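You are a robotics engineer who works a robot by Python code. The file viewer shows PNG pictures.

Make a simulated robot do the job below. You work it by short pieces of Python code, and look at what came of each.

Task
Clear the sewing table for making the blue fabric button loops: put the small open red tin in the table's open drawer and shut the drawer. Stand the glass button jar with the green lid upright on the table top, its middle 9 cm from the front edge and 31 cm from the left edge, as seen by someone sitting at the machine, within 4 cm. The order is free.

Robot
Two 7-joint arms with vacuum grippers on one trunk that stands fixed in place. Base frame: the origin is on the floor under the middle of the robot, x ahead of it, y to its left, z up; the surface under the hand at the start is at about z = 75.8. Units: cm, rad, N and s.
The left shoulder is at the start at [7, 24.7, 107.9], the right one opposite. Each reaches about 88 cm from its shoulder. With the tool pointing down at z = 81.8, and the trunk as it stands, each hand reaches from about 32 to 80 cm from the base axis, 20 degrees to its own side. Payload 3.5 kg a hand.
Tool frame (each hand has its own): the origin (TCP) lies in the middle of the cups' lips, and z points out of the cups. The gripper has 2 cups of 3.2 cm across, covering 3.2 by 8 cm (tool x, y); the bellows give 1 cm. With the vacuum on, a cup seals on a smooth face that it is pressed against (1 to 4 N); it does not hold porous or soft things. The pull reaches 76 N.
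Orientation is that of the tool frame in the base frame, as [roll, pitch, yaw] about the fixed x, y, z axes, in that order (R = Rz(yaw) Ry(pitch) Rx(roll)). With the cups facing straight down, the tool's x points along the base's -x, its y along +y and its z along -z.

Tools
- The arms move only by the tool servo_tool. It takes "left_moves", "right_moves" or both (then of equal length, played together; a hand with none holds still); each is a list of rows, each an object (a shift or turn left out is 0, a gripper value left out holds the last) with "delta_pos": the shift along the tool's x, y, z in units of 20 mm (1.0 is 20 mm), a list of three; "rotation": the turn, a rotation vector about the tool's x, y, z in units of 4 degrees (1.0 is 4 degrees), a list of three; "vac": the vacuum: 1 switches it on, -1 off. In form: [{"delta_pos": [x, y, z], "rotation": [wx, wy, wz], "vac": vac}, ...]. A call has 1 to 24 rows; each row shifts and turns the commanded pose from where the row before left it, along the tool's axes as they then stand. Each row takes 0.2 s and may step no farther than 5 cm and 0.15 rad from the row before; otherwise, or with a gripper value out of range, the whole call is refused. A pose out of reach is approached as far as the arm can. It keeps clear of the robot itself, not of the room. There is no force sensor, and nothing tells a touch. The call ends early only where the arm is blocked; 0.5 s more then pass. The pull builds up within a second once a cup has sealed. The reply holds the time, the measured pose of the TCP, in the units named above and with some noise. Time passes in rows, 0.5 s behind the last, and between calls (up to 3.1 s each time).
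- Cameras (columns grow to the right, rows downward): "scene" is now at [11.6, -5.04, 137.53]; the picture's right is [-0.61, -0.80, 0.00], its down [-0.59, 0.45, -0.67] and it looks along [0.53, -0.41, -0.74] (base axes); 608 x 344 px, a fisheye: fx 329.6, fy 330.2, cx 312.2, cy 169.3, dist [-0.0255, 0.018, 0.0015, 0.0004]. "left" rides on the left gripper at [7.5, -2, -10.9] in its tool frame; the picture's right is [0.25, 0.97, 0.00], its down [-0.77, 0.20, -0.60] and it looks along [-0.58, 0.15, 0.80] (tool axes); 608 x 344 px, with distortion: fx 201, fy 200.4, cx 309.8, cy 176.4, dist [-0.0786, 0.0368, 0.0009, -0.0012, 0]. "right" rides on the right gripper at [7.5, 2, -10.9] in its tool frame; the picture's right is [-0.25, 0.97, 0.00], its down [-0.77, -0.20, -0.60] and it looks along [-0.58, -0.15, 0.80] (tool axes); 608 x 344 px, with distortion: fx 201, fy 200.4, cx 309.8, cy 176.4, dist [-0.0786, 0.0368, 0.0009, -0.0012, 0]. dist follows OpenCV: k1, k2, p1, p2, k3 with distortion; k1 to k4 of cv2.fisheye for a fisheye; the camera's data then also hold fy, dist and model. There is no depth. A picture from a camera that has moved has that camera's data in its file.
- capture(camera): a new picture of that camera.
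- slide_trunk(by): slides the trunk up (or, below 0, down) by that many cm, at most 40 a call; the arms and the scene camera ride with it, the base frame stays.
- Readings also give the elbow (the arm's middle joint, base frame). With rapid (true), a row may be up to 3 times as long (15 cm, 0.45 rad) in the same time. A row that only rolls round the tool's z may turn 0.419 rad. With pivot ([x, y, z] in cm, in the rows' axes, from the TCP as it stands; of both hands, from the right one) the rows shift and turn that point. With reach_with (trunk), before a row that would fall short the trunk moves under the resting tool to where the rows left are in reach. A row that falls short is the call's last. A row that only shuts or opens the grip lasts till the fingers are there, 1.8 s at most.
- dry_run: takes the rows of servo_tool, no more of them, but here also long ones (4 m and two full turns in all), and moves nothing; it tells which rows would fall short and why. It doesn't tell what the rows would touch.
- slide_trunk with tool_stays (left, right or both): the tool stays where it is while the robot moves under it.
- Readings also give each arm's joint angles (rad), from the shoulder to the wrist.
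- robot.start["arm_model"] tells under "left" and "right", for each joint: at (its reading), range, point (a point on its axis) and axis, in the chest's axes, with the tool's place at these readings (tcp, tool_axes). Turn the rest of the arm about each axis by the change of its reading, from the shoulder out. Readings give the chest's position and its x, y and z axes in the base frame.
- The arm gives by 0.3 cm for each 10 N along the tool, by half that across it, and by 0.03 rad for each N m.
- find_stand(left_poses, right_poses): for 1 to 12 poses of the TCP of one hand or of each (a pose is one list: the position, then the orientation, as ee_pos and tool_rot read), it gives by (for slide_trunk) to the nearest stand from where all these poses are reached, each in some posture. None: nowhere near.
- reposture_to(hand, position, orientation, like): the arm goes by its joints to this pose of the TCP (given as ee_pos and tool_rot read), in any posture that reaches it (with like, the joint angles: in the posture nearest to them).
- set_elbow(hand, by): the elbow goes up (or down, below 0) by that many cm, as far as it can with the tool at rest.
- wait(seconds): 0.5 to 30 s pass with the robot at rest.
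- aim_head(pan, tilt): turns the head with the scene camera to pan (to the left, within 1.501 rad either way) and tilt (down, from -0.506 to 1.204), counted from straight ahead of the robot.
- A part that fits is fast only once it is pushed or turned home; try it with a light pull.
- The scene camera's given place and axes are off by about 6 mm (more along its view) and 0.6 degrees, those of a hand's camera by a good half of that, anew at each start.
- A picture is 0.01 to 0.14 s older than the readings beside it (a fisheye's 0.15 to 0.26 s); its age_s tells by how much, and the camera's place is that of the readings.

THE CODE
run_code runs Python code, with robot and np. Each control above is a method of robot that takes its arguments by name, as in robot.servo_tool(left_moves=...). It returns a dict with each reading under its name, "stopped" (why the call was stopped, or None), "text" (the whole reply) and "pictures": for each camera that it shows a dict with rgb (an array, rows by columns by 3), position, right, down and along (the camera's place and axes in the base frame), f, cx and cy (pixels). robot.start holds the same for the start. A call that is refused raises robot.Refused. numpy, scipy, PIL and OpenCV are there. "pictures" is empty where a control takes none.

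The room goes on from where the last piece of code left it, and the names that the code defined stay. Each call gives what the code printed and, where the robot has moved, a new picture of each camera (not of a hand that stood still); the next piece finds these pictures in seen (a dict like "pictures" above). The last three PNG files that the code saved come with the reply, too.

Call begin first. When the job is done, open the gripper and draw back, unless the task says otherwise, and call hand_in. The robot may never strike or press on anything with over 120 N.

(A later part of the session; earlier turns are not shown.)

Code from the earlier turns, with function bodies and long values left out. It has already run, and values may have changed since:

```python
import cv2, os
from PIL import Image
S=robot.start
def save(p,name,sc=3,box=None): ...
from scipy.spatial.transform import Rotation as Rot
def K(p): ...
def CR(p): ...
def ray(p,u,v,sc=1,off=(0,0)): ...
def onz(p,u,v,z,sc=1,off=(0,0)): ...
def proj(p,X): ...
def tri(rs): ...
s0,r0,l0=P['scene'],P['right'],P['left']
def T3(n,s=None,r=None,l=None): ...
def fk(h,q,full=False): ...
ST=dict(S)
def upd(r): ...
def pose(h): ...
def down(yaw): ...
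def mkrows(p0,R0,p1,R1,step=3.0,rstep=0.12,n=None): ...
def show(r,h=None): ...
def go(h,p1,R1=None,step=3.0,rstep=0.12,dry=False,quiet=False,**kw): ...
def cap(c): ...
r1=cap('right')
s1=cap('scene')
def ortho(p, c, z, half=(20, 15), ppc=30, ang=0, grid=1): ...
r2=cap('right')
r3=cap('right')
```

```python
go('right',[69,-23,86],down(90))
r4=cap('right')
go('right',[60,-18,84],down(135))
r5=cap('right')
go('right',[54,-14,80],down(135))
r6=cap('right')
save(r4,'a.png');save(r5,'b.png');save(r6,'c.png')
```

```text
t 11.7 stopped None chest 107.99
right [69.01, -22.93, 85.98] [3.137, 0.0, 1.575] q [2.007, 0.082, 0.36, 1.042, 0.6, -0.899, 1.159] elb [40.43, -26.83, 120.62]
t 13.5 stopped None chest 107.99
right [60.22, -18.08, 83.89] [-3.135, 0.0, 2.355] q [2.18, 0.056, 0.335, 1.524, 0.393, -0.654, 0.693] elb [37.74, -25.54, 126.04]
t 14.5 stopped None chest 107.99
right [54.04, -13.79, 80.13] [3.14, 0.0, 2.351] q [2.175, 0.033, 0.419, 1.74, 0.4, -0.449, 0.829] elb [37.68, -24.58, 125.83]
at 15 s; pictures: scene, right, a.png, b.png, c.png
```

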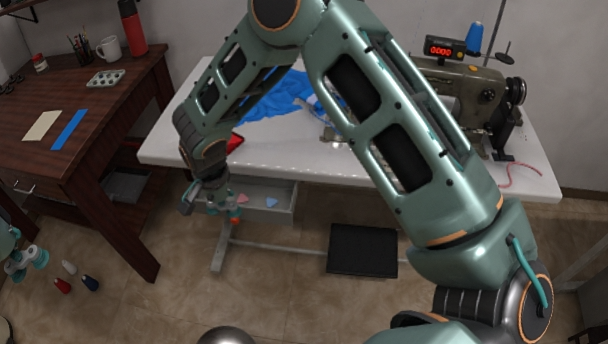

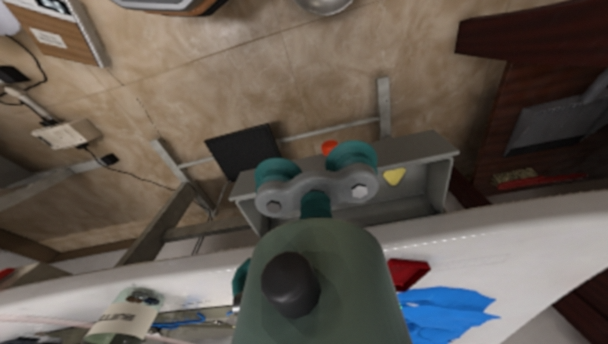

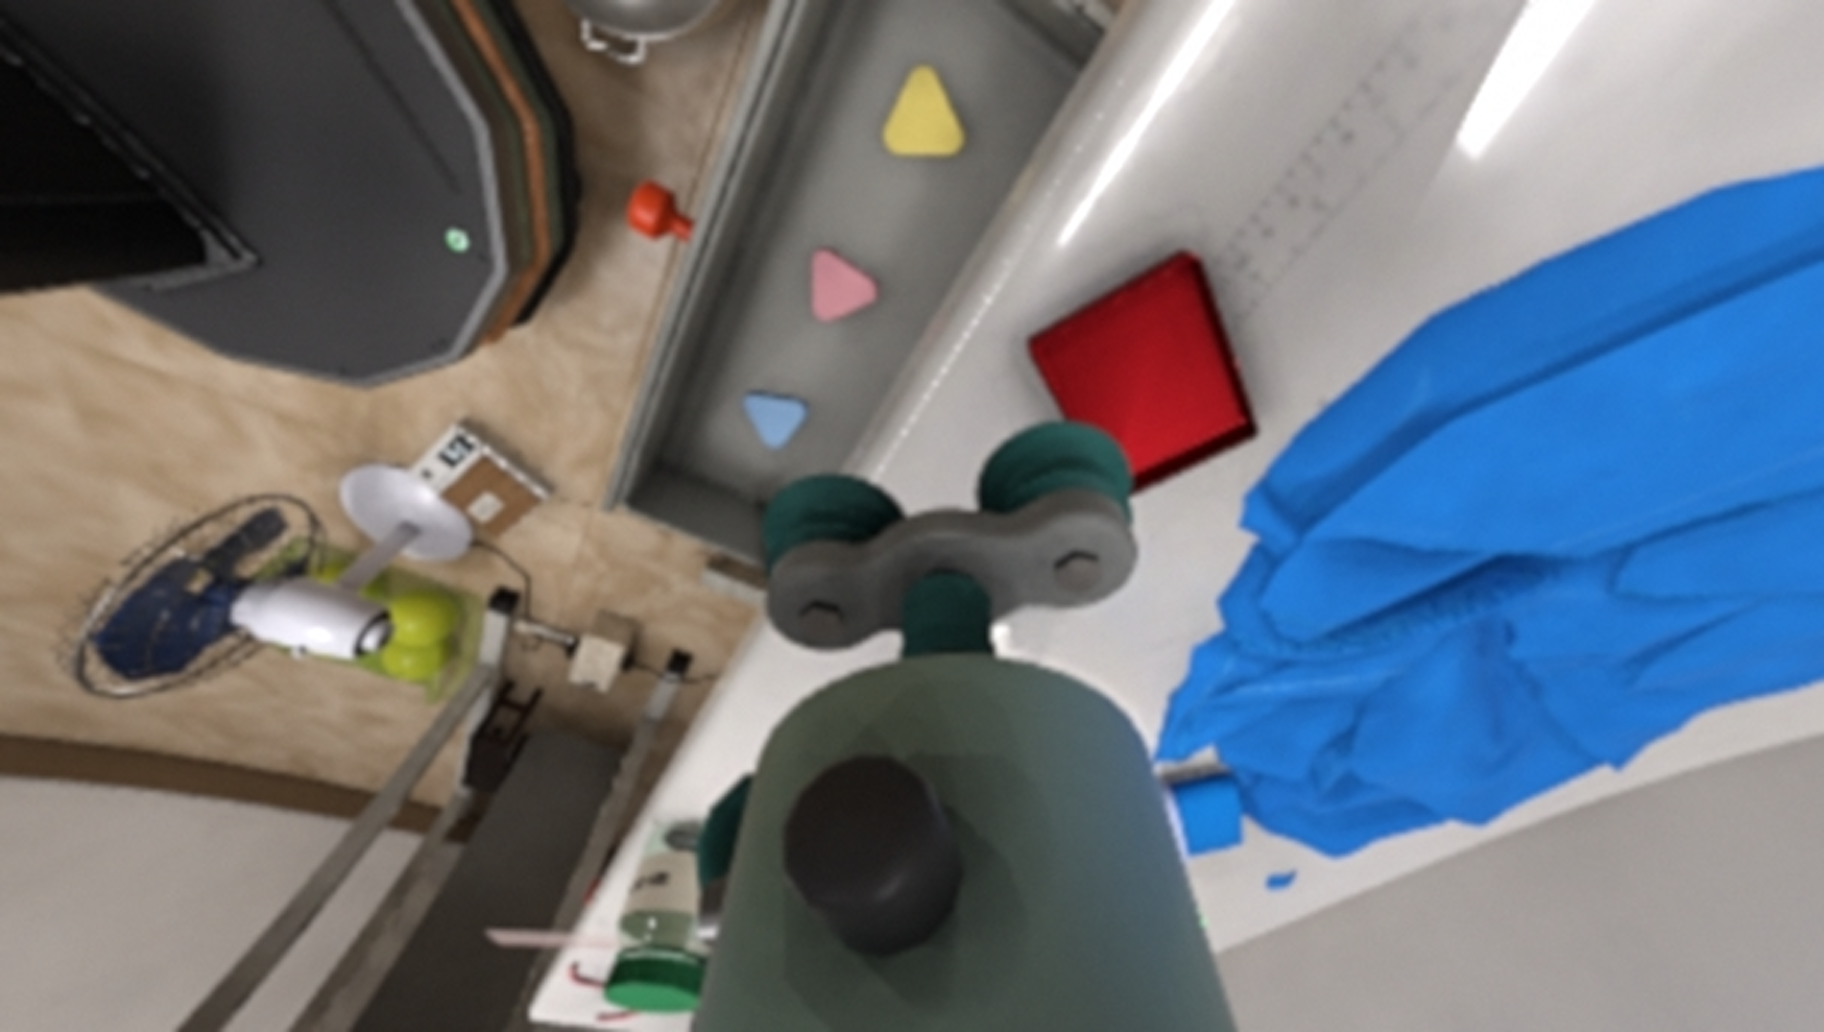

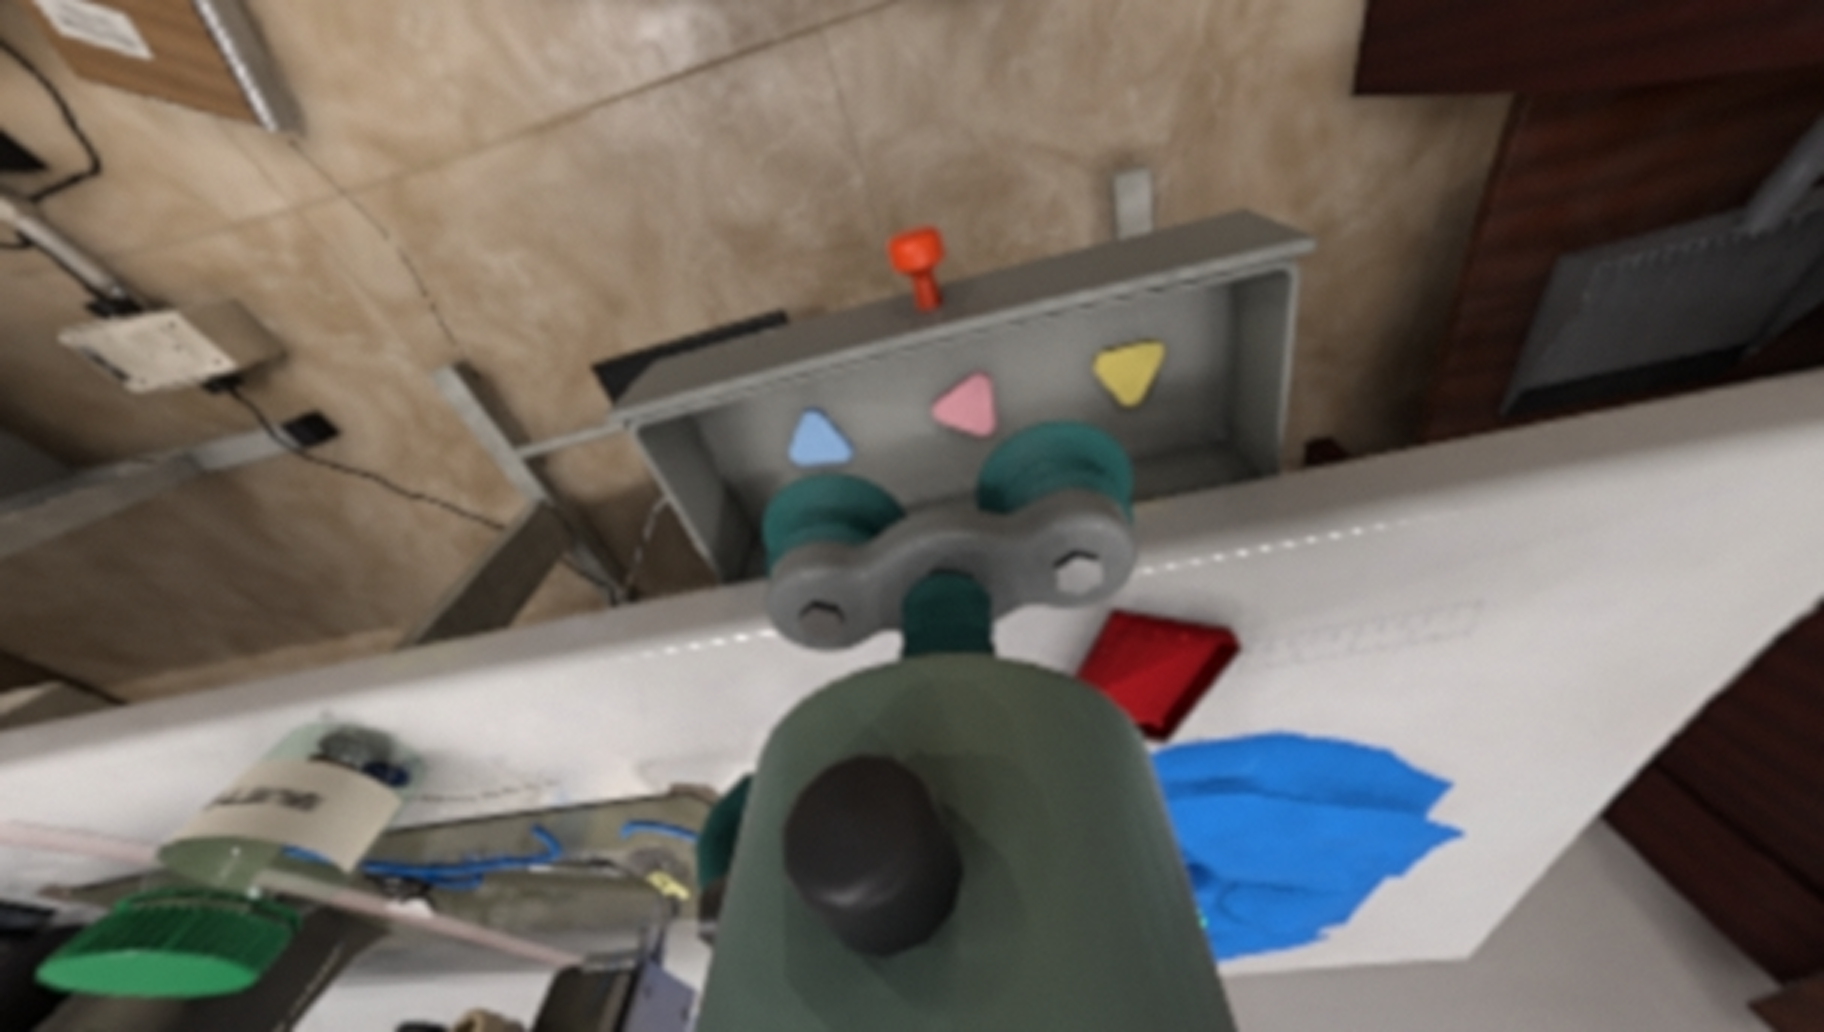

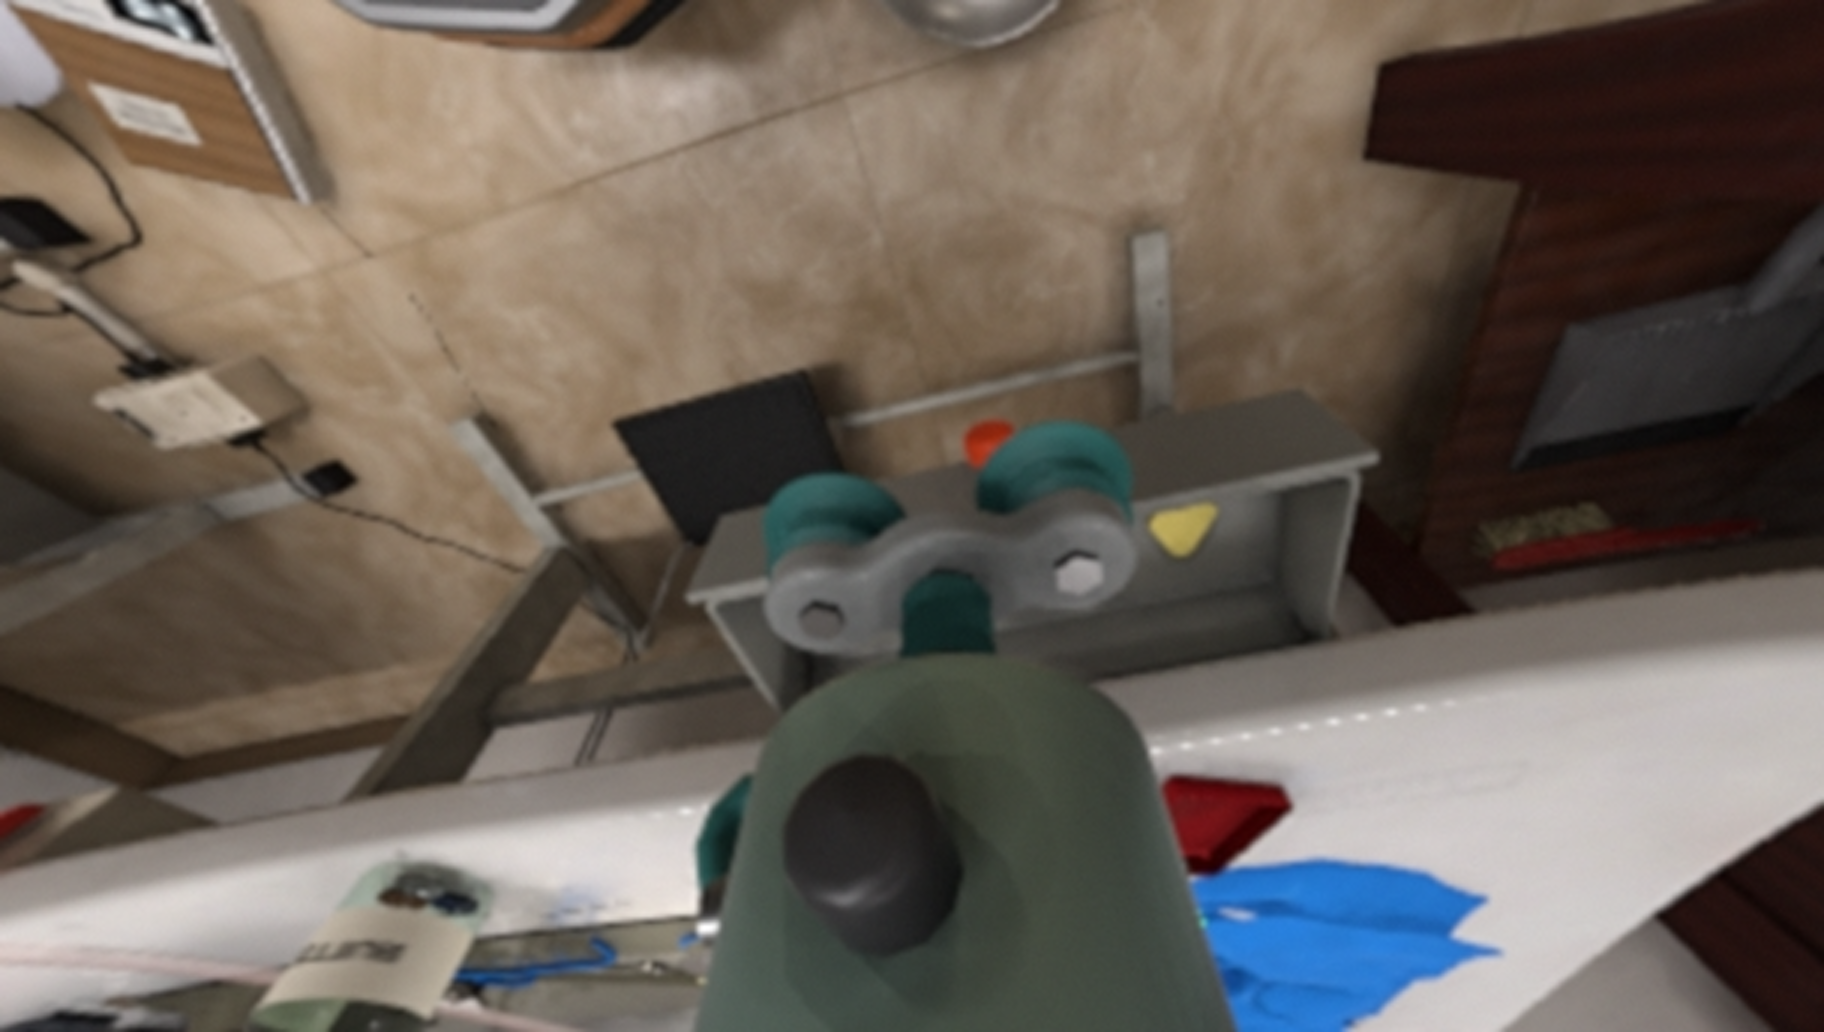

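```python
from scipy.optimize import least_squares
V={'s0':s0,'s1':s1,'l0':l0,'r0':r0,'r1':r1,'r2':r2,'r3':r3,'r4':r4,'r5':r5,'r6':r6}
O={
'yellow':dict(s0=(645,585),r0=(1288,429),l0=(712,418),r1=(1076,384),r4=(924,120),r5=(1129,370),r6=(1183,528)),
'pink':dict(s0=(727,597),r0=(1221,383),l0=(637,333),r1=(969,320),r2=(963,162),r3=(804,122),r4=(838,287),r5=(969,406)),
'blue':dict(s0=(814,605),r0=(1146,330),l0=(548,235),r1=(848,249),r2=(881,311),r3=(740,279),r4=(775,416),r5=(819,441)),
'knob':dict(s0=(705,658),r0=(1314,298),l0=(708,274),r1=(1051,190),r2=(785,63),r4=(651,210),r5=(916,252)),
'dFL':dict(s0=(557,597),r0=(1428,436),r1=(1237,386),r5=(1314,243),r6=(1378,458)),
'dFR':dict(r0=(1124,208),l0=(461,66),r1=(756,68),r2=(711,400),r3=(557,366),r4=(606,508),r5=(611,417),r6=(688,598)),
'dFLb':dict(r5=(1247,209),r6=(1299,391),s0=(570,633)),
'dinL':dict(r1=(1217,391),r5=(1295,263),r6=(1357,476)),
'dinR':dict(r1=(760,93),r5=(630,426),r6=(708,605),r2=(730,398),r3=(575,364),r4=(624,503)),
'dBL':dict(r5=(1226,444),r6=(1280,587)),
'ta':dict(s0=(690,392),r0=(1186,623),l0=(503,564),r2=(1444,278),r3=(1254,217),r4=(1256,432),r5=(1163,742),r6=(1213,874)),
'tb':dict(s0=(734,415),r0=(1161,574),l0=(463,497),r2=(1279,362),r3=(1096,311)),
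'tc':dict(r0=(1253,534),l0=(569,488),r2=(1211,177),r3=(994,107),r4=(1028,343),r5=(1114,612)),
'td':dict(s0=(636,436),r0=(1277,588),l0=(600,556),r2=(1427,54),r5=(1240,646),r6=(1292,802)),
'tfa':dict(r2=(1420,270),r3=(1238,213),r4=(1247,420)),
'tfd':dict(r2=(1397,68),r4=(1189,262)),
'lid':dict(s0=(1176,421),r0=(625,280),r3=(607,911),r5=(149,974)),
'scrap':dict(s1=(1005,217),r1=(431,767),r2=(1364,821),r3=(1285,817),r4=(1280,880)),
'FL':dict(s1=(413,462),r0=(1484,640),r1=(1343,656)),
'FR':dict(s1=(1686,590),r2=(574,978),r3=(505,973),r4=(529,1018)),
'BL':dict(s0=(611,170),l0=(476,840),r5=(1469,958)),
'led':dict(r2=(501,183),r3=(433,165),r4=(457,240)),
'pedal1':dict(s0=(980,815),r5=(785,311),r6=(805,370),l0=(632,60),r0=(922,186)),
'pedal2':dict(s0=(1192,832),r5=(594,367),r6=(615,424),r0=(727,61)),
'hinge':dict(s0=(966,414),r0=(893,478),r1=(482,446)),
}
def corr(p,c):
    q=dict(p);R=CR(p);q['position']=np.array(p['position'])+R@c[:3];R=R@Rot.from_rotvec(c[3:]).as_matrix()
    q['right'],q['down'],q['along']=R.T;return q
names=list(O);X0=np.array([tri([ray(V[k],*q,3) for k,q in O[n].items()])[0] for n in names])
vs=list(V)
def unpack(x):
    C=dict(s=x[:6],l=x[6:12],r=x[12:18]);E=x[18:18+6*len(vs)].reshape(-1,6);X=x[18+6*len(vs):].reshape(-1,3)
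    return C,{k:corr(V[k],C[k[0]]+E[i]) for i,k in enumerate(vs)},X,E
def res(x):
    C,W,X,E=unpack(x);r=[]
    for n,Xi in zip(names,X):
        for k,q in O[n].items(): r+=list((proj(W[k],Xi)[0]-((np.array(q)+.5)/3-.5))/0.6)
    r+=list(C['s']/([.5]*3+[.01]*3))+list(C['l']/([.3]*3+[.006]*3))+list(C['r']/([.3]*3+[.006]*3))+list((E/([.06]*3+[.0015]*3)).ravel())
    return np.array(r)
sol=least_squares(res,np.r_[np.zeros(18+6*len(vs)),X0.ravel()],loss='soft_l1',x_scale='jac')
C,W,X,E=unpack(sol.x);PT=dict(zip(names,X))
for k in C:print(k,C[k][:3],np.degrees(C[k][3:]))
for n in names: print(n,PT[n],{k:round(float(np.linalg.norm(proj(W[k],PT[n])[0]-((np.array(q)+.5)/3-.5))),1) for k,q in O[n].items()})
```

```text
s [0.13 0.03 0.04] [-0.48  0.33  0.29]
l [ 0.11  0.05 -0.32] [-0.38 -0.14  0.37]
r [-0.34  0.01  0.4 ] [0.02 0.23 0.05]
yellow [ 70.22 -16.58  66.73] {'s0': 0.4, 'r0': 0.1, 'l0': 0.2, 'r1': 0.3, 'r4': 0.7, 'r5': 0.2, 'r6': 0.2}
pink [ 64.54 -22.24  66.71] {'s0': 0.7, 'r0': 0.5, 'l0': 0.2, 'r1': 0.2, 'r2': 0.4, 'r3': 0.5, 'r4': 0.3, 'r5': 0.4}
blue [ 58.9  -27.89  66.7 ] {'s0': 0.4, 'r0': 0.1, 'l0': 0.7, 'r1': 0.3, 'r2': 0.4, 'r3': 0.3, 'r4': 0.3, 'r5': 0.3}
knob [ 58.43 -16.77  68.83] {'s0': 0.2, 'r0': 0.3, 'l0': 0.1, 'r1': 0.2, 'r2': 0.3, 'r4': 0.3, 'r5': 0.2}
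dFL [70.14 -8.48 71.7 ] {'s0': 1.0, 'r0': 0.2, 'r1': 0.4, 'r5': 0.6, 'r6': 0.3}
dFR [ 50.15 -28.61  71.28] {'r0': 9.2, 'l0': 1.0, 'r1': 0.8, 'r2': 0.5, 'r3': 0.6, 'r4': 0.4, 'r5': 0.3, 'r6': 0.8}
dFLb [70.07 -8.37 65.9 ] {'r5': 0.3, 'r6': 0.9, 's0': 1.1}
dinL [70.28 -9.37 71.52] {'r1': 0.5, 'r5': 0.5, 'r6': 0.3}
dinR [ 51.04 -28.73  71.18] {'r1': 0.4, 'r5': 0.4, 'r6': 0.6, 'r2': 0.5, 'r3': 0.4, 'r4': 1.1}
dBL [ 77.22 -16.77  67.19] {'r5': 1.3, 'r6': 1.7}
ta [ 79.77 -28.51  77.15] {'s0': 0.4, 'r0': 0.3, 'l0': 0.2, 'r2': 0.7, 'r3': 0.7, 'r4': 0.9, 'r5': 1.0, 'r6': 0.3}
tb [ 74.44 -30.46  76.82] {'s0': 0.1, 'r0': 1.2, 'l0': 0.6, 'r2': 0.7, 'r3': 0.2}
tc [ 72.09 -23.5   76.35] {'r0': 0.8, 'l0': 0.8, 'r2': 0.9, 'r3': 0.2, 'r4': 0.1, 'r5': 0.7}
td [ 77.79 -21.75  76.91] {'s0': 0.2, 'r0': 1.5, 'l0': 1.6, 'r2': 0.3, 'r5': 0.5, 'r6': 0.4}
tfa [ 79.71 -28.49  76.14] {'r2': 0.3, 'r3': 0.2, 'r4': 0.7}
tfd [ 77.53 -22.04  76.25] {'r2': 0.8, 'r4': 1.0}
lid [ 43.61 -53.53  85.63] {'s0': 0.5, 'r0': 0.6, 'r3': 1.3, 'r5': 0.3}
scrap [ 85.7  -72.82  76.06] {'s1': 0.2, 'r1': 0.1, 'r2': 0.0, 'r3': 0.1, 'r4': 0.3}
FL [90.17 -2.   76.15] {'s1': 0.2, 'r0': 0.4, 'r1': 0.5}
FR [  1.97 -89.79  75.78] {'s1': 0.2, 'r2': 0.2, 'r3': 0.0, 'r4': 0.4}
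BL [129.77 -40.92  76.17] {'s0': 0.4, 'l0': 0.3, 'r5': 0.5}
led [ 18.58 -15.35  27.47] {'r2': 0.2, 'r3': 0.2, 'r4': 0.2}
pedal1 [ 51.79 -43.72  11.51] {'s0': 0.3, 'r5': 0.1, 'r6': 0.2, 'l0': 0.1, 'r0': 0.1}
pedal2 [ 30.72 -64.63  12.32] {'s0': 0.3, 'r5': 0.2, 'r6': 0.1, 'r0': 0.2}
hinge [ 61.32 -47.75  75.98] {'s0': 2.6, 'r0': 0.5, 'r1': 0.2}
at 15 s; pictures: none, as the robot has not moved
```

```python
FL=PT['FL'][:2];eu=(PT['FR'][:2]-FL);eu/=np.linalg.norm(eu);ev=np.array([-eu[1],eu[0]]);print(eu,ev)
ANG=np.degrees(np.arctan2(ev[1],ev[0]))
def uv(X): d=np.array(X)[:2]-FL;return np.array([d@eu,d@ev])
def xy(u,v): return FL+u*eu+v*ev
for n in names: print(n,uv(PT[n]),round(PT[n][2],2))
def cc(c):
    return corr(cap(c),C[c[0]])
c=xy(32.5,-3)
a=np.vstack([ortho(W[k],c,66.7,(17,9),40,ANG) for k in ['r1','r5']]);Image.fromarray(a).save('a.png')
a=np.vstack([ortho(W[k],c,66.7,(17,9),40,ANG) for k in ['r4','s0']]);Image.fromarray(a).save('b.png')
a=np.hstack([ortho(W[k],(76,-26),76.2,(6,6),50,0) for k in ['r2','r3','r4']]);Image.fromarray(a).save('c.png')
```

```text
[-0.71 -0.71] [ 0.71 -0.71]
yellow [24.43 -3.74] 66.73
pink [32.45 -3.74] 66.71
blue [40.43 -3.71] 66.7
knob [ 32.92 -11.92] 68.83
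dFL [18.77 -9.54] 71.7
dFR [47.14 -9.38] 71.28
dFLb [18.74 -9.67] 65.9
dinL [19.3 -8.8] 71.52
dinR [46.59 -8.67] 71.18
dBL [19.6   1.33] 67.19
ta [26.07 11.46] 77.15
tb [31.23  9.08] 76.82
tc [27.98  2.48] 76.35
td [22.71  5.27] 76.91
tfa [26.1  11.39] 76.14
tfd [23.09  5.28] 76.25
lid [69.35  3.68] 85.63
scrap [53.13 47.04] 76.06
FL [0. 0.] 76.15
FR [124.45   0.  ] 75.78
BL [-0.61 55.52] 76.17
led [ 60.17 -41.04] 27.47
pedal1 [56.64  2.49] 11.51
pedal2 [86.32  2.45] 12.32
hinge [52.72 12.07] 75.98
at 15 s; pictures: a.png, b.png, c.png
```

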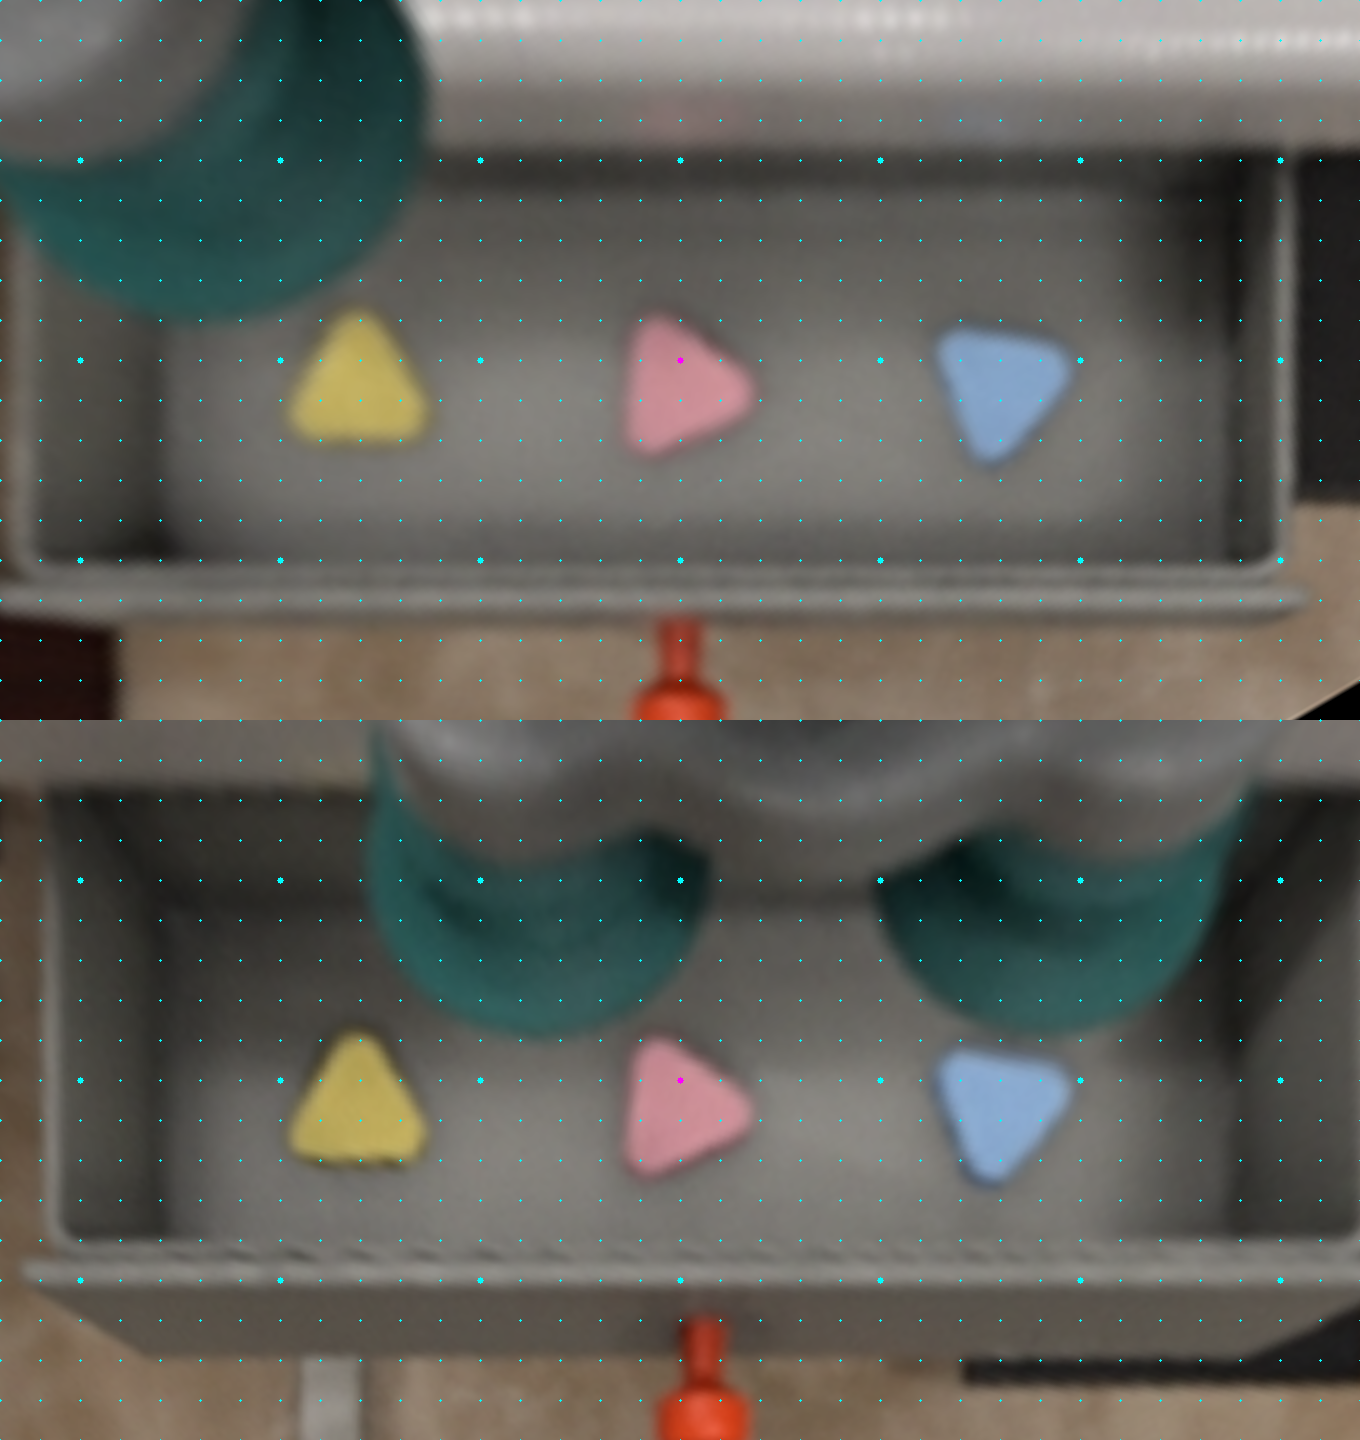

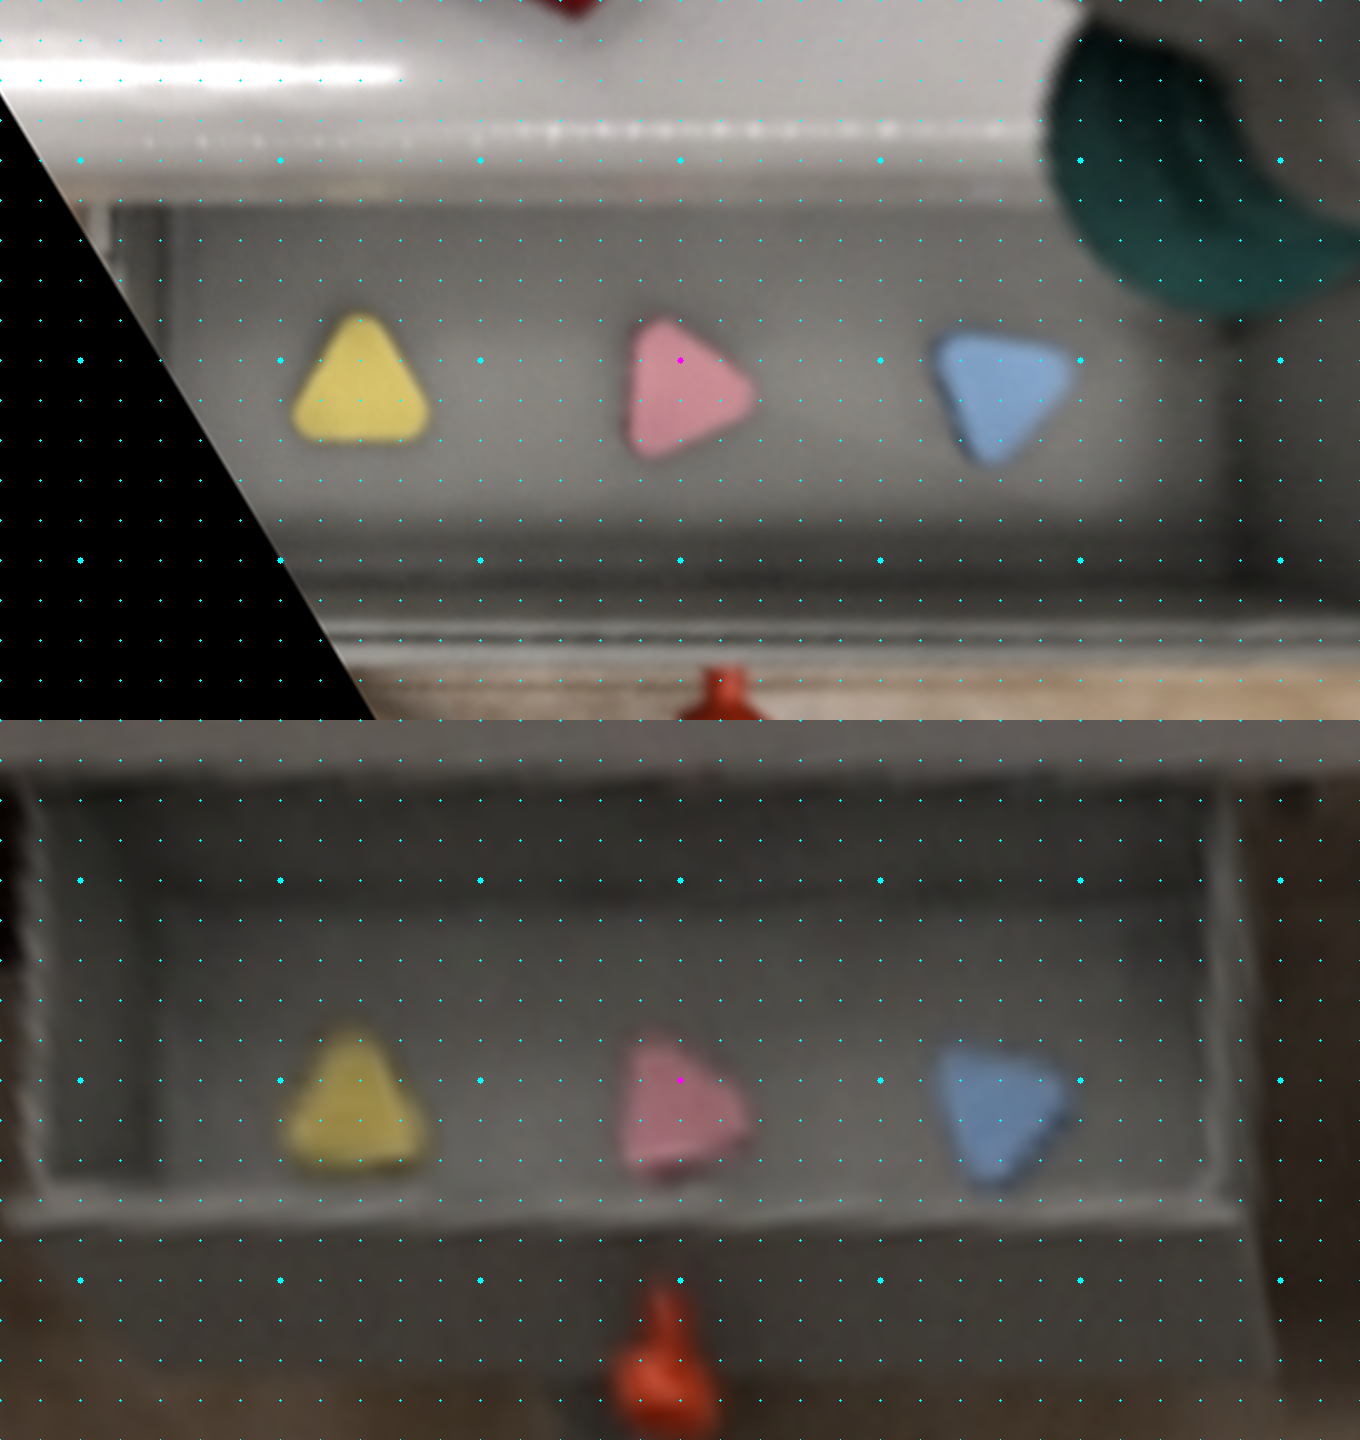

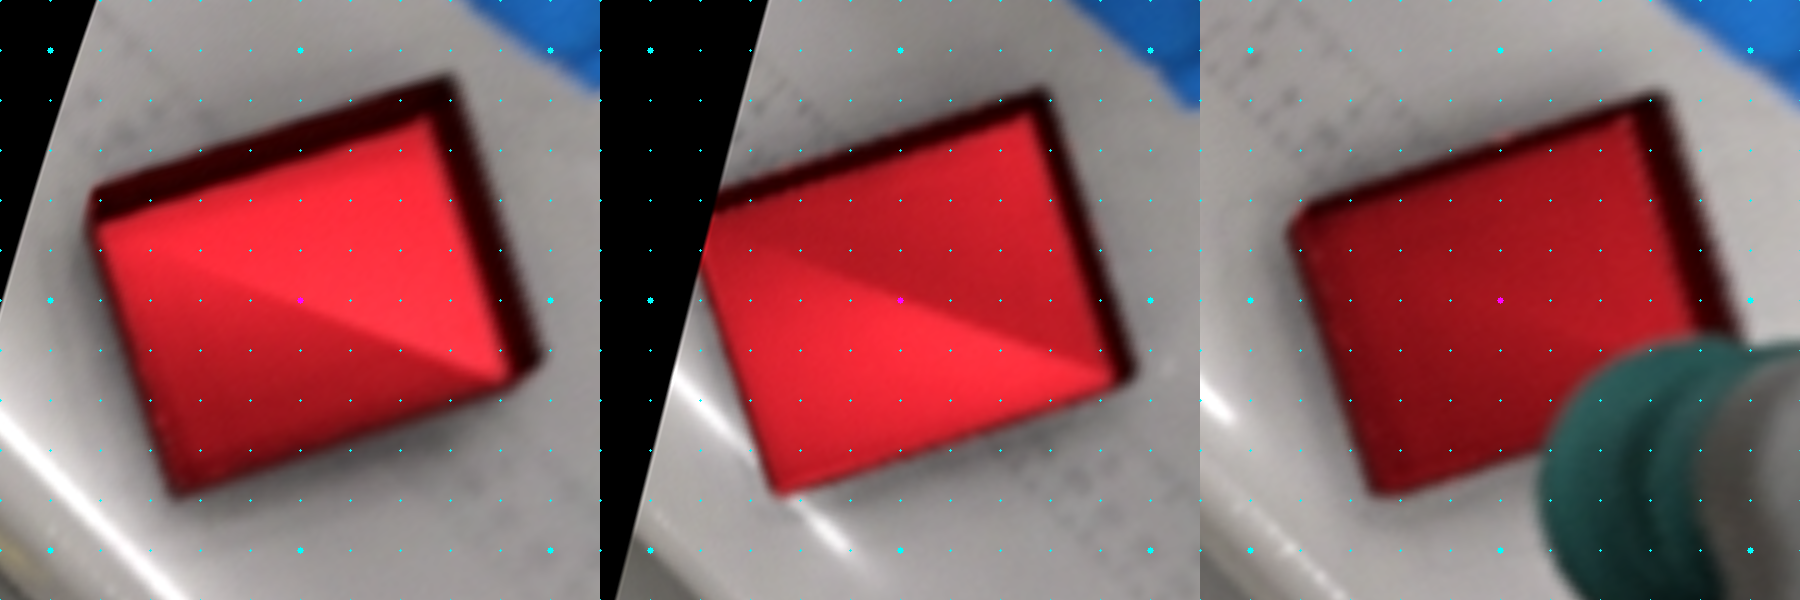

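```python
p0,R0=pose('right');w=W['r6']
def toolray(w,u,v,p0,R0):
    o,d=ray(w,u,v,3);return R0.T@(o-p0),R0.T@d
for q in [(765,745),(700,1020),(1160,770),(1230,1020),(903,630),(993,630),(765,525),(1132,470),(980,480),(767,590),(1138,545)]:
    o,d=toolray(w,*q,p0,R0);t=-(o[:2]@d[:2])/(d[:2]@d[:2]);x=o+t*d;print(q,x,np.linalg.norm(x[:2]))
im=cv2.resize(w['rgb'],None,fx=3,fy=3,interpolation=cv2.INTER_CUBIC)
def circ(im,w,c,R,r,col,sc=3):
    th=np.linspace(0,2*np.pi,60);X=np.array(c)+r*(np.outer(np.cos(th),R[:,0])+np.outer(np.sin(th),R[:,1]))
    cv2.polylines(im,[np.round((proj(w,X)+.5)*sc-.5).astype(np.int32)],True,col,1)
for ww,col in((w,(255,255,0)),(r6,(255,0,255))):
  for s in(-1,1): circ(im,ww,p0+R0@np.array([0,2.4*s,0]),R0,1.6,col)
Image.fromarray(cv2.resize(im[380:700,700:1200],None,fx=2,fy=2)).save('a.png')
go('right',[50,-14,92],down(135))
r=upd(robot.slide_trunk(by=-12));show(r)
```

```text
(765, 745) [ 1.31 -2.13 -6.1 ] 2.4985725615149046
(700, 1020) [ 1.31 -2.13 -8.96] 2.5028803265206347
(1160, 770) [ 0.39  2.59 -6.66] 2.6213305250424144
(1230, 1020) [ 0.34  2.51 -9.04] 2.5290191174406287
(903, 630) [ 0.22 -0.7  -3.45] 0.7380488979294075
(993, 630) [-0.08  0.77 -3.52] 0.7710198716363129
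(765, 525) [ 2.12 -2.63 -2.3 ] 3.3797612142613764
(1132, 470) [ 1.23  3.62 -1.67] 3.827882947685383
(980, 480) [-0.08  0.88  1.08] 0.8788567331476679
(767, 590) [ 1.77 -2.45 -3.61] 3.02504602690159
(1138, 545) [ 0.88  3.28 -3.21] 3.398576762279571
t 16.1 stopped None chest 107.99
right [50.21, -14.26, 91.49] [3.14, -0.002, 2.351] q [2.478, 0.101, 0.482, 1.92, 0.442, -0.597, 0.867] elb [30.96, -26.63, 134.08]
t 18.1 stopped None chest 96.01
left [46.03, 19.91, 91.17] [-3.141, 0.0, 3.141] q [2.566, 0.487, 0.881, 1.981, 1.107, -0.724, -0.211] elb [26.19, 39.19, 122.26]
right [50.34, -14.22, 79.69] [3.139, -0.001, 2.361] q [2.477, 0.099, 0.478, 1.92, 0.436, -0.595, 0.859] elb [31.28, -26.69, 122.47]
at 18 s; pictures: scene, right, left, a.png
```

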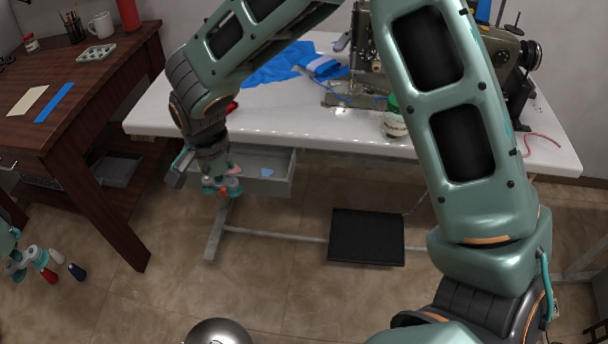

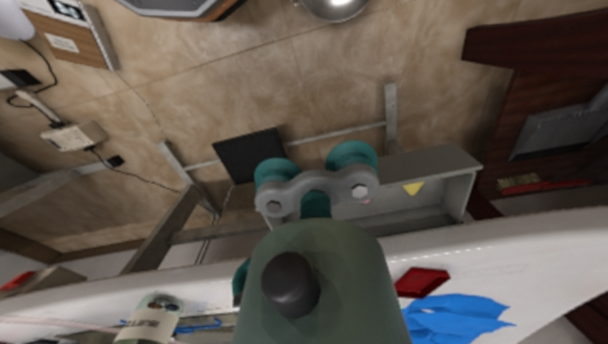

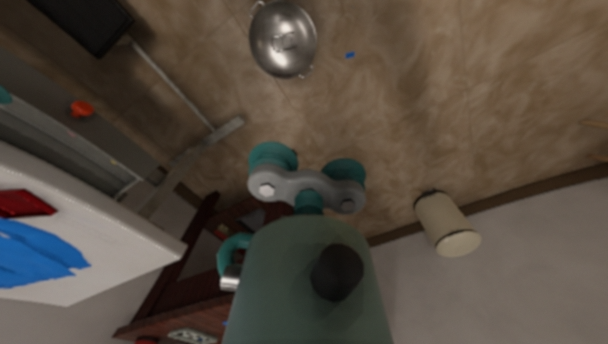

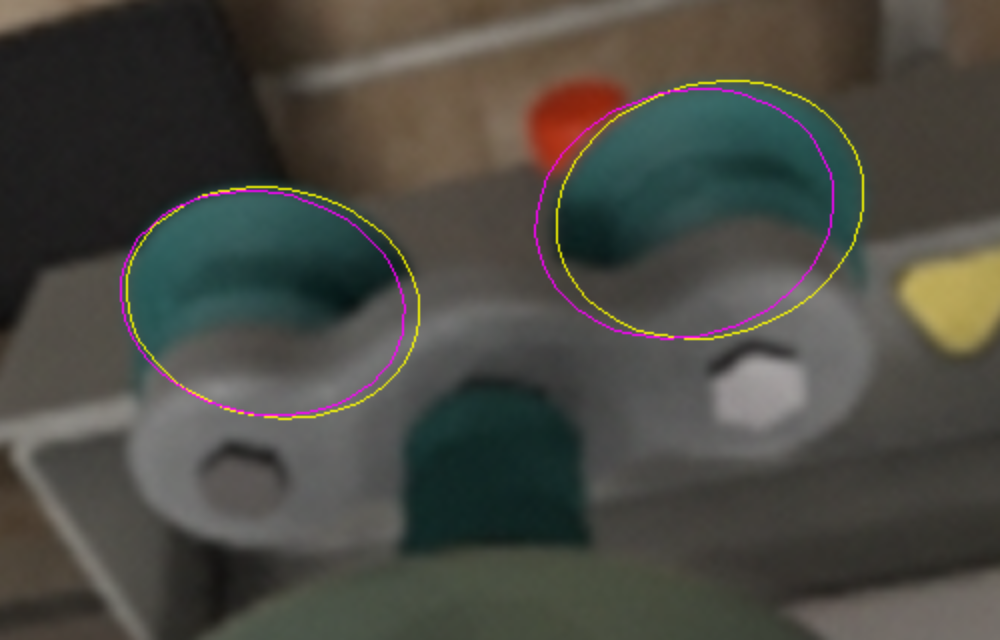

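```python
TIN=np.array([75.9,-26.08,75.95]);sa=np.radians(18.9);es=np.array([np.cos(sa),np.sin(sa),0]);el=np.array([-np.sin(sa),np.cos(sa),0])
def tiltx(R,deg): return R@Rot.from_rotvec([np.radians(deg),0,0]).as_matrix()
def tilty(R,deg): return R@Rot.from_rotvec([0,np.radians(deg),0]).as_matrix()
def dry(h,ps):
    p0,R0=pose(h);rows=[]
    for p,R in ps: rows+=mkrows(p0,R0,p,R,n=1);p0,R0=np.array(p,float),R
    r=robot.dry_run(**{h+'_moves':rows});return r['text']
for t in [0,5,7,9]:
    R=tiltx(down(108.9),t);A=TIN-0.4*es;p=A-2.4*R[:,1]
    print(t,'y',R[:,1],'p',p,'wrist',p-19*R[:,2],dry('right',[(p+[-8,0,6],R),(p+[0,0,3],R),(p,R)]))
for t in [8,10,12,15]:
    R=tiltx(down(108.9),-t);A=TIN+0.1*es;p=A+2.4*R[:,1]
    print(t,'y',R[:,1],'p',p,'wrist',p-19*R[:,2],dry('right',[(p+[-8,0,6],R),(p+[0,0,3],R),(p,R)]))
```

```text
0 y [0.95 0.32 0.  ] p [ 73.25 -26.99  75.95] wrist [ 73.25 -26.99  94.95] every row is in reach
5 y [ 0.94  0.32 -0.09] p [ 73.26 -26.98  76.16] wrist [ 74.83 -26.45  95.09] every row is in reach
7 y [ 0.94  0.32 -0.12] p [ 73.27 -26.98  76.24] wrist [ 75.46 -26.23  95.1 ] every row is in reach
9 y [ 0.93  0.32 -0.16] p [ 73.28 -26.98  76.33] wrist [ 76.09 -26.01  95.09] every row is in reach
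8 y [0.94 0.32 0.14] p [ 78.24 -25.28  76.28] wrist [ 75.74 -26.13  95.1 ] every row is in reach
10 y [0.93 0.32 0.17] p [ 78.23 -25.28  76.37] wrist [ 75.11 -26.35  95.08] every row is in reach
12 y [0.93 0.32 0.21] p [ 78.22 -25.29  76.45] wrist [ 74.48 -26.57  95.03] every row is in reach
15 y [0.91 0.31 0.26] p [ 78.19 -25.3   76.57] wrist [ 73.54 -26.89  94.92] every row is in reach
at 18 s; pictures: scene
```

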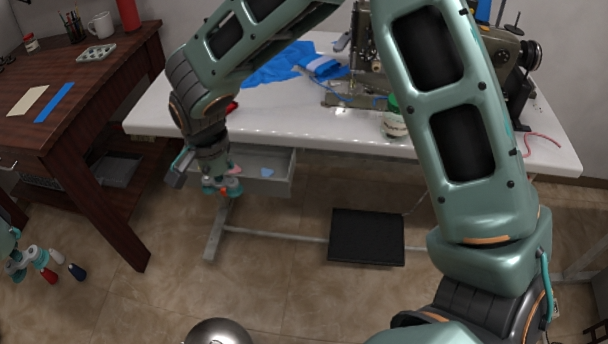

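```python
X_,e_=tri([ray(W['s1'],190,540,3),ray(W['r1'],1782,648,3)]);print(X_,e_,uv(X_))
X_,e_=tri([ray(W['s1'],503,131,3),ray(W['l0'],566,925,3)]);print(X_,e_,uv(X_))
def P3(u,v,z): return np.r_[xy(u,v),z]
CAMT={h:(pose_R.T@(np.array(p['position'])-pose_p),pose_R.T@CR(p)) for h,p,pose_p,pose_R in [(h,S['pictures'][h],np.array(S[h+'_ee_pos']),Rot.from_euler('xyz',S[h+'_tool_rot']).as_matrix()) for h in('left','right')]}
def lookpose(h,cam,tgt,up_deg=22,roll=0):
    # camera at cam, target appears up_deg above picture centre; camera is below/above by roll
    d=np.array(tgt,float)-cam;d/=np.linalg.norm(d);r=np.cross(d,[0,0,1.]);r/=np.linalg.norm(r);dn=np.cross(d,r)
    Rc=np.array([r,dn,d]).T@Rot.from_rotvec([0,0,np.radians(roll)]).as_matrix()@Rot.from_rotvec([-np.radians(up_deg),0,0]).as_matrix()
    R=Rc@CAMT[h][1].T;R=Rot.from_matrix(R).as_matrix();return np.array(cam)-R@CAMT[h][0],R
for roll in [0,180,90,-90]:
    p,R=lookpose('left',P3(10,-22,90),P3(27,1,72),20,roll);print(roll,p,uv(p),'wrist',p-19*R[:,2],Rot.from_matrix(R).as_euler('xyz'));print(dry('left',[(p,R)]))
```

```text
[94.16 22.93 77.82] [0.47 0.47] [-20.41 -14.86]
[154.19 -32.95  76.94] [0.3 0.3] [-23.54  67.1 ]
0 [68.82 -1.77 79.7 ] [ 14.97 -15.23] wrist [66.12 16.38 84.64] [-2.39 -1.21 -2.21]
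every row is in reach
180 [69.43 -6.24 86.88] [ 17.7  -11.63] wrist [ 67.64   6.02 101.28] [2.93 0.68 1.39]
every row is in reach
90 [73.32 -3.4  83.31] [ 12.93 -10.9 ] wrist [76.6  12.63 92.97] [-2.1   0.06  2.9 ]
left hand would fall short: row 1 (row 1: the arm is stretched; short by 1.2 cm and 0.035 rad; no clear posture reaches the last pose from here; it does with the tool turned by [0.297, -0.262, 0.349] rad about the base axes; with reach_with the robot looks for a place from which the rows are in reach)
-90 [64.93 -4.61 83.27] [ 19.74 -15.96] wrist [57.15  9.76 92.96] [ 2.15 -0.37  0.26]
every row is in reach
at 18 s; pictures: scene
```

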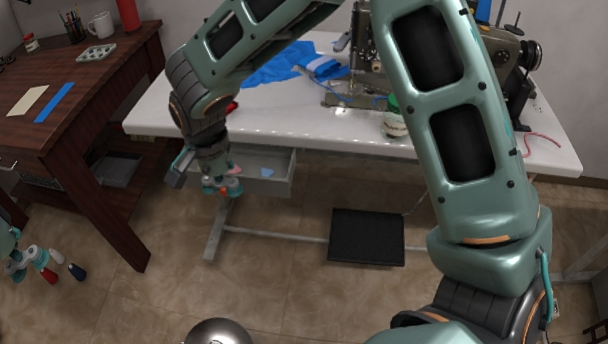

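```python
p,R=lookpose('left',P3(3,-25,87),P3(27,1,72),20,180);print(p,uv(p))
go('left',p,R)
def cupA(p,R): return p+2.4*R[:,1]
def gA(A,R,h='right',**kw): return go(h,np.array(A)-2.4*R[:,1],R,**kw)
def settle(A,R,n=2,tol=0.08):
    for i in range(n):
        p,Rm=pose('right')
        if np.linalg.norm(cupA(p,Rm)-A)<tol: break
        gA(A,R,quiet=True)
    p,Rm=pose('right');a=cupA(p,Rm);print('cupA',a,'uv',uv(a),'err',a-A,'rot err',np.degrees(Rot.from_matrix(R.T@Rm).as_rotvec()))
YAWD=ANG+180
Rd=tiltx(down(YAWD),5)
gA(P3(24.4,-3.9,80),Rd)
gA(P3(24.4,-3.9,74),Rd,step=1.5)
settle(P3(24.4,-3.9,74),Rd)
def look(extra=None):
    global wr,wl
    wr=cc('right');wl=cc('left');save(wr,'a.png',3);save(wl,'b.png',3)
look()
```

```text
[70.89  0.36 85.99] [ 12.   -15.28]
t 22.0 stopped None chest 95.91
left [70.92, 0.62, 85.79] [2.85, 0.832, 1.226] q [1.899, 0.209, 0.885, 0.965, 0.052, -0.948, -1.719] elb [41.08, 29.77, 105.45]
t 23.9 stopped None chest 95.91
right [68.22, -18.08, 80.12] [-3.052, -0.001, 2.346] q [2.107, -0.091, 0.202, 1.012, 0.429, -1.138, 0.593] elb [39.11, -21.03, 111.46]
t 25.2 stopped None chest 96.04
right [68.43, -18.21, 74.17] [-3.052, -0.003, 2.355] q [2.002, -0.086, 0.206, 0.995, 0.414, -1.047, 0.6] elb [40.49, -21.0, 108.19]
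cupA [ 70.13 -16.31  74.04] uv [24.31 -4.  ] err [-0.    0.14  0.04] rot err [-0.5   0.06 -0.01]
at 27 s; pictures: scene, right, left, a.png, b.png
```

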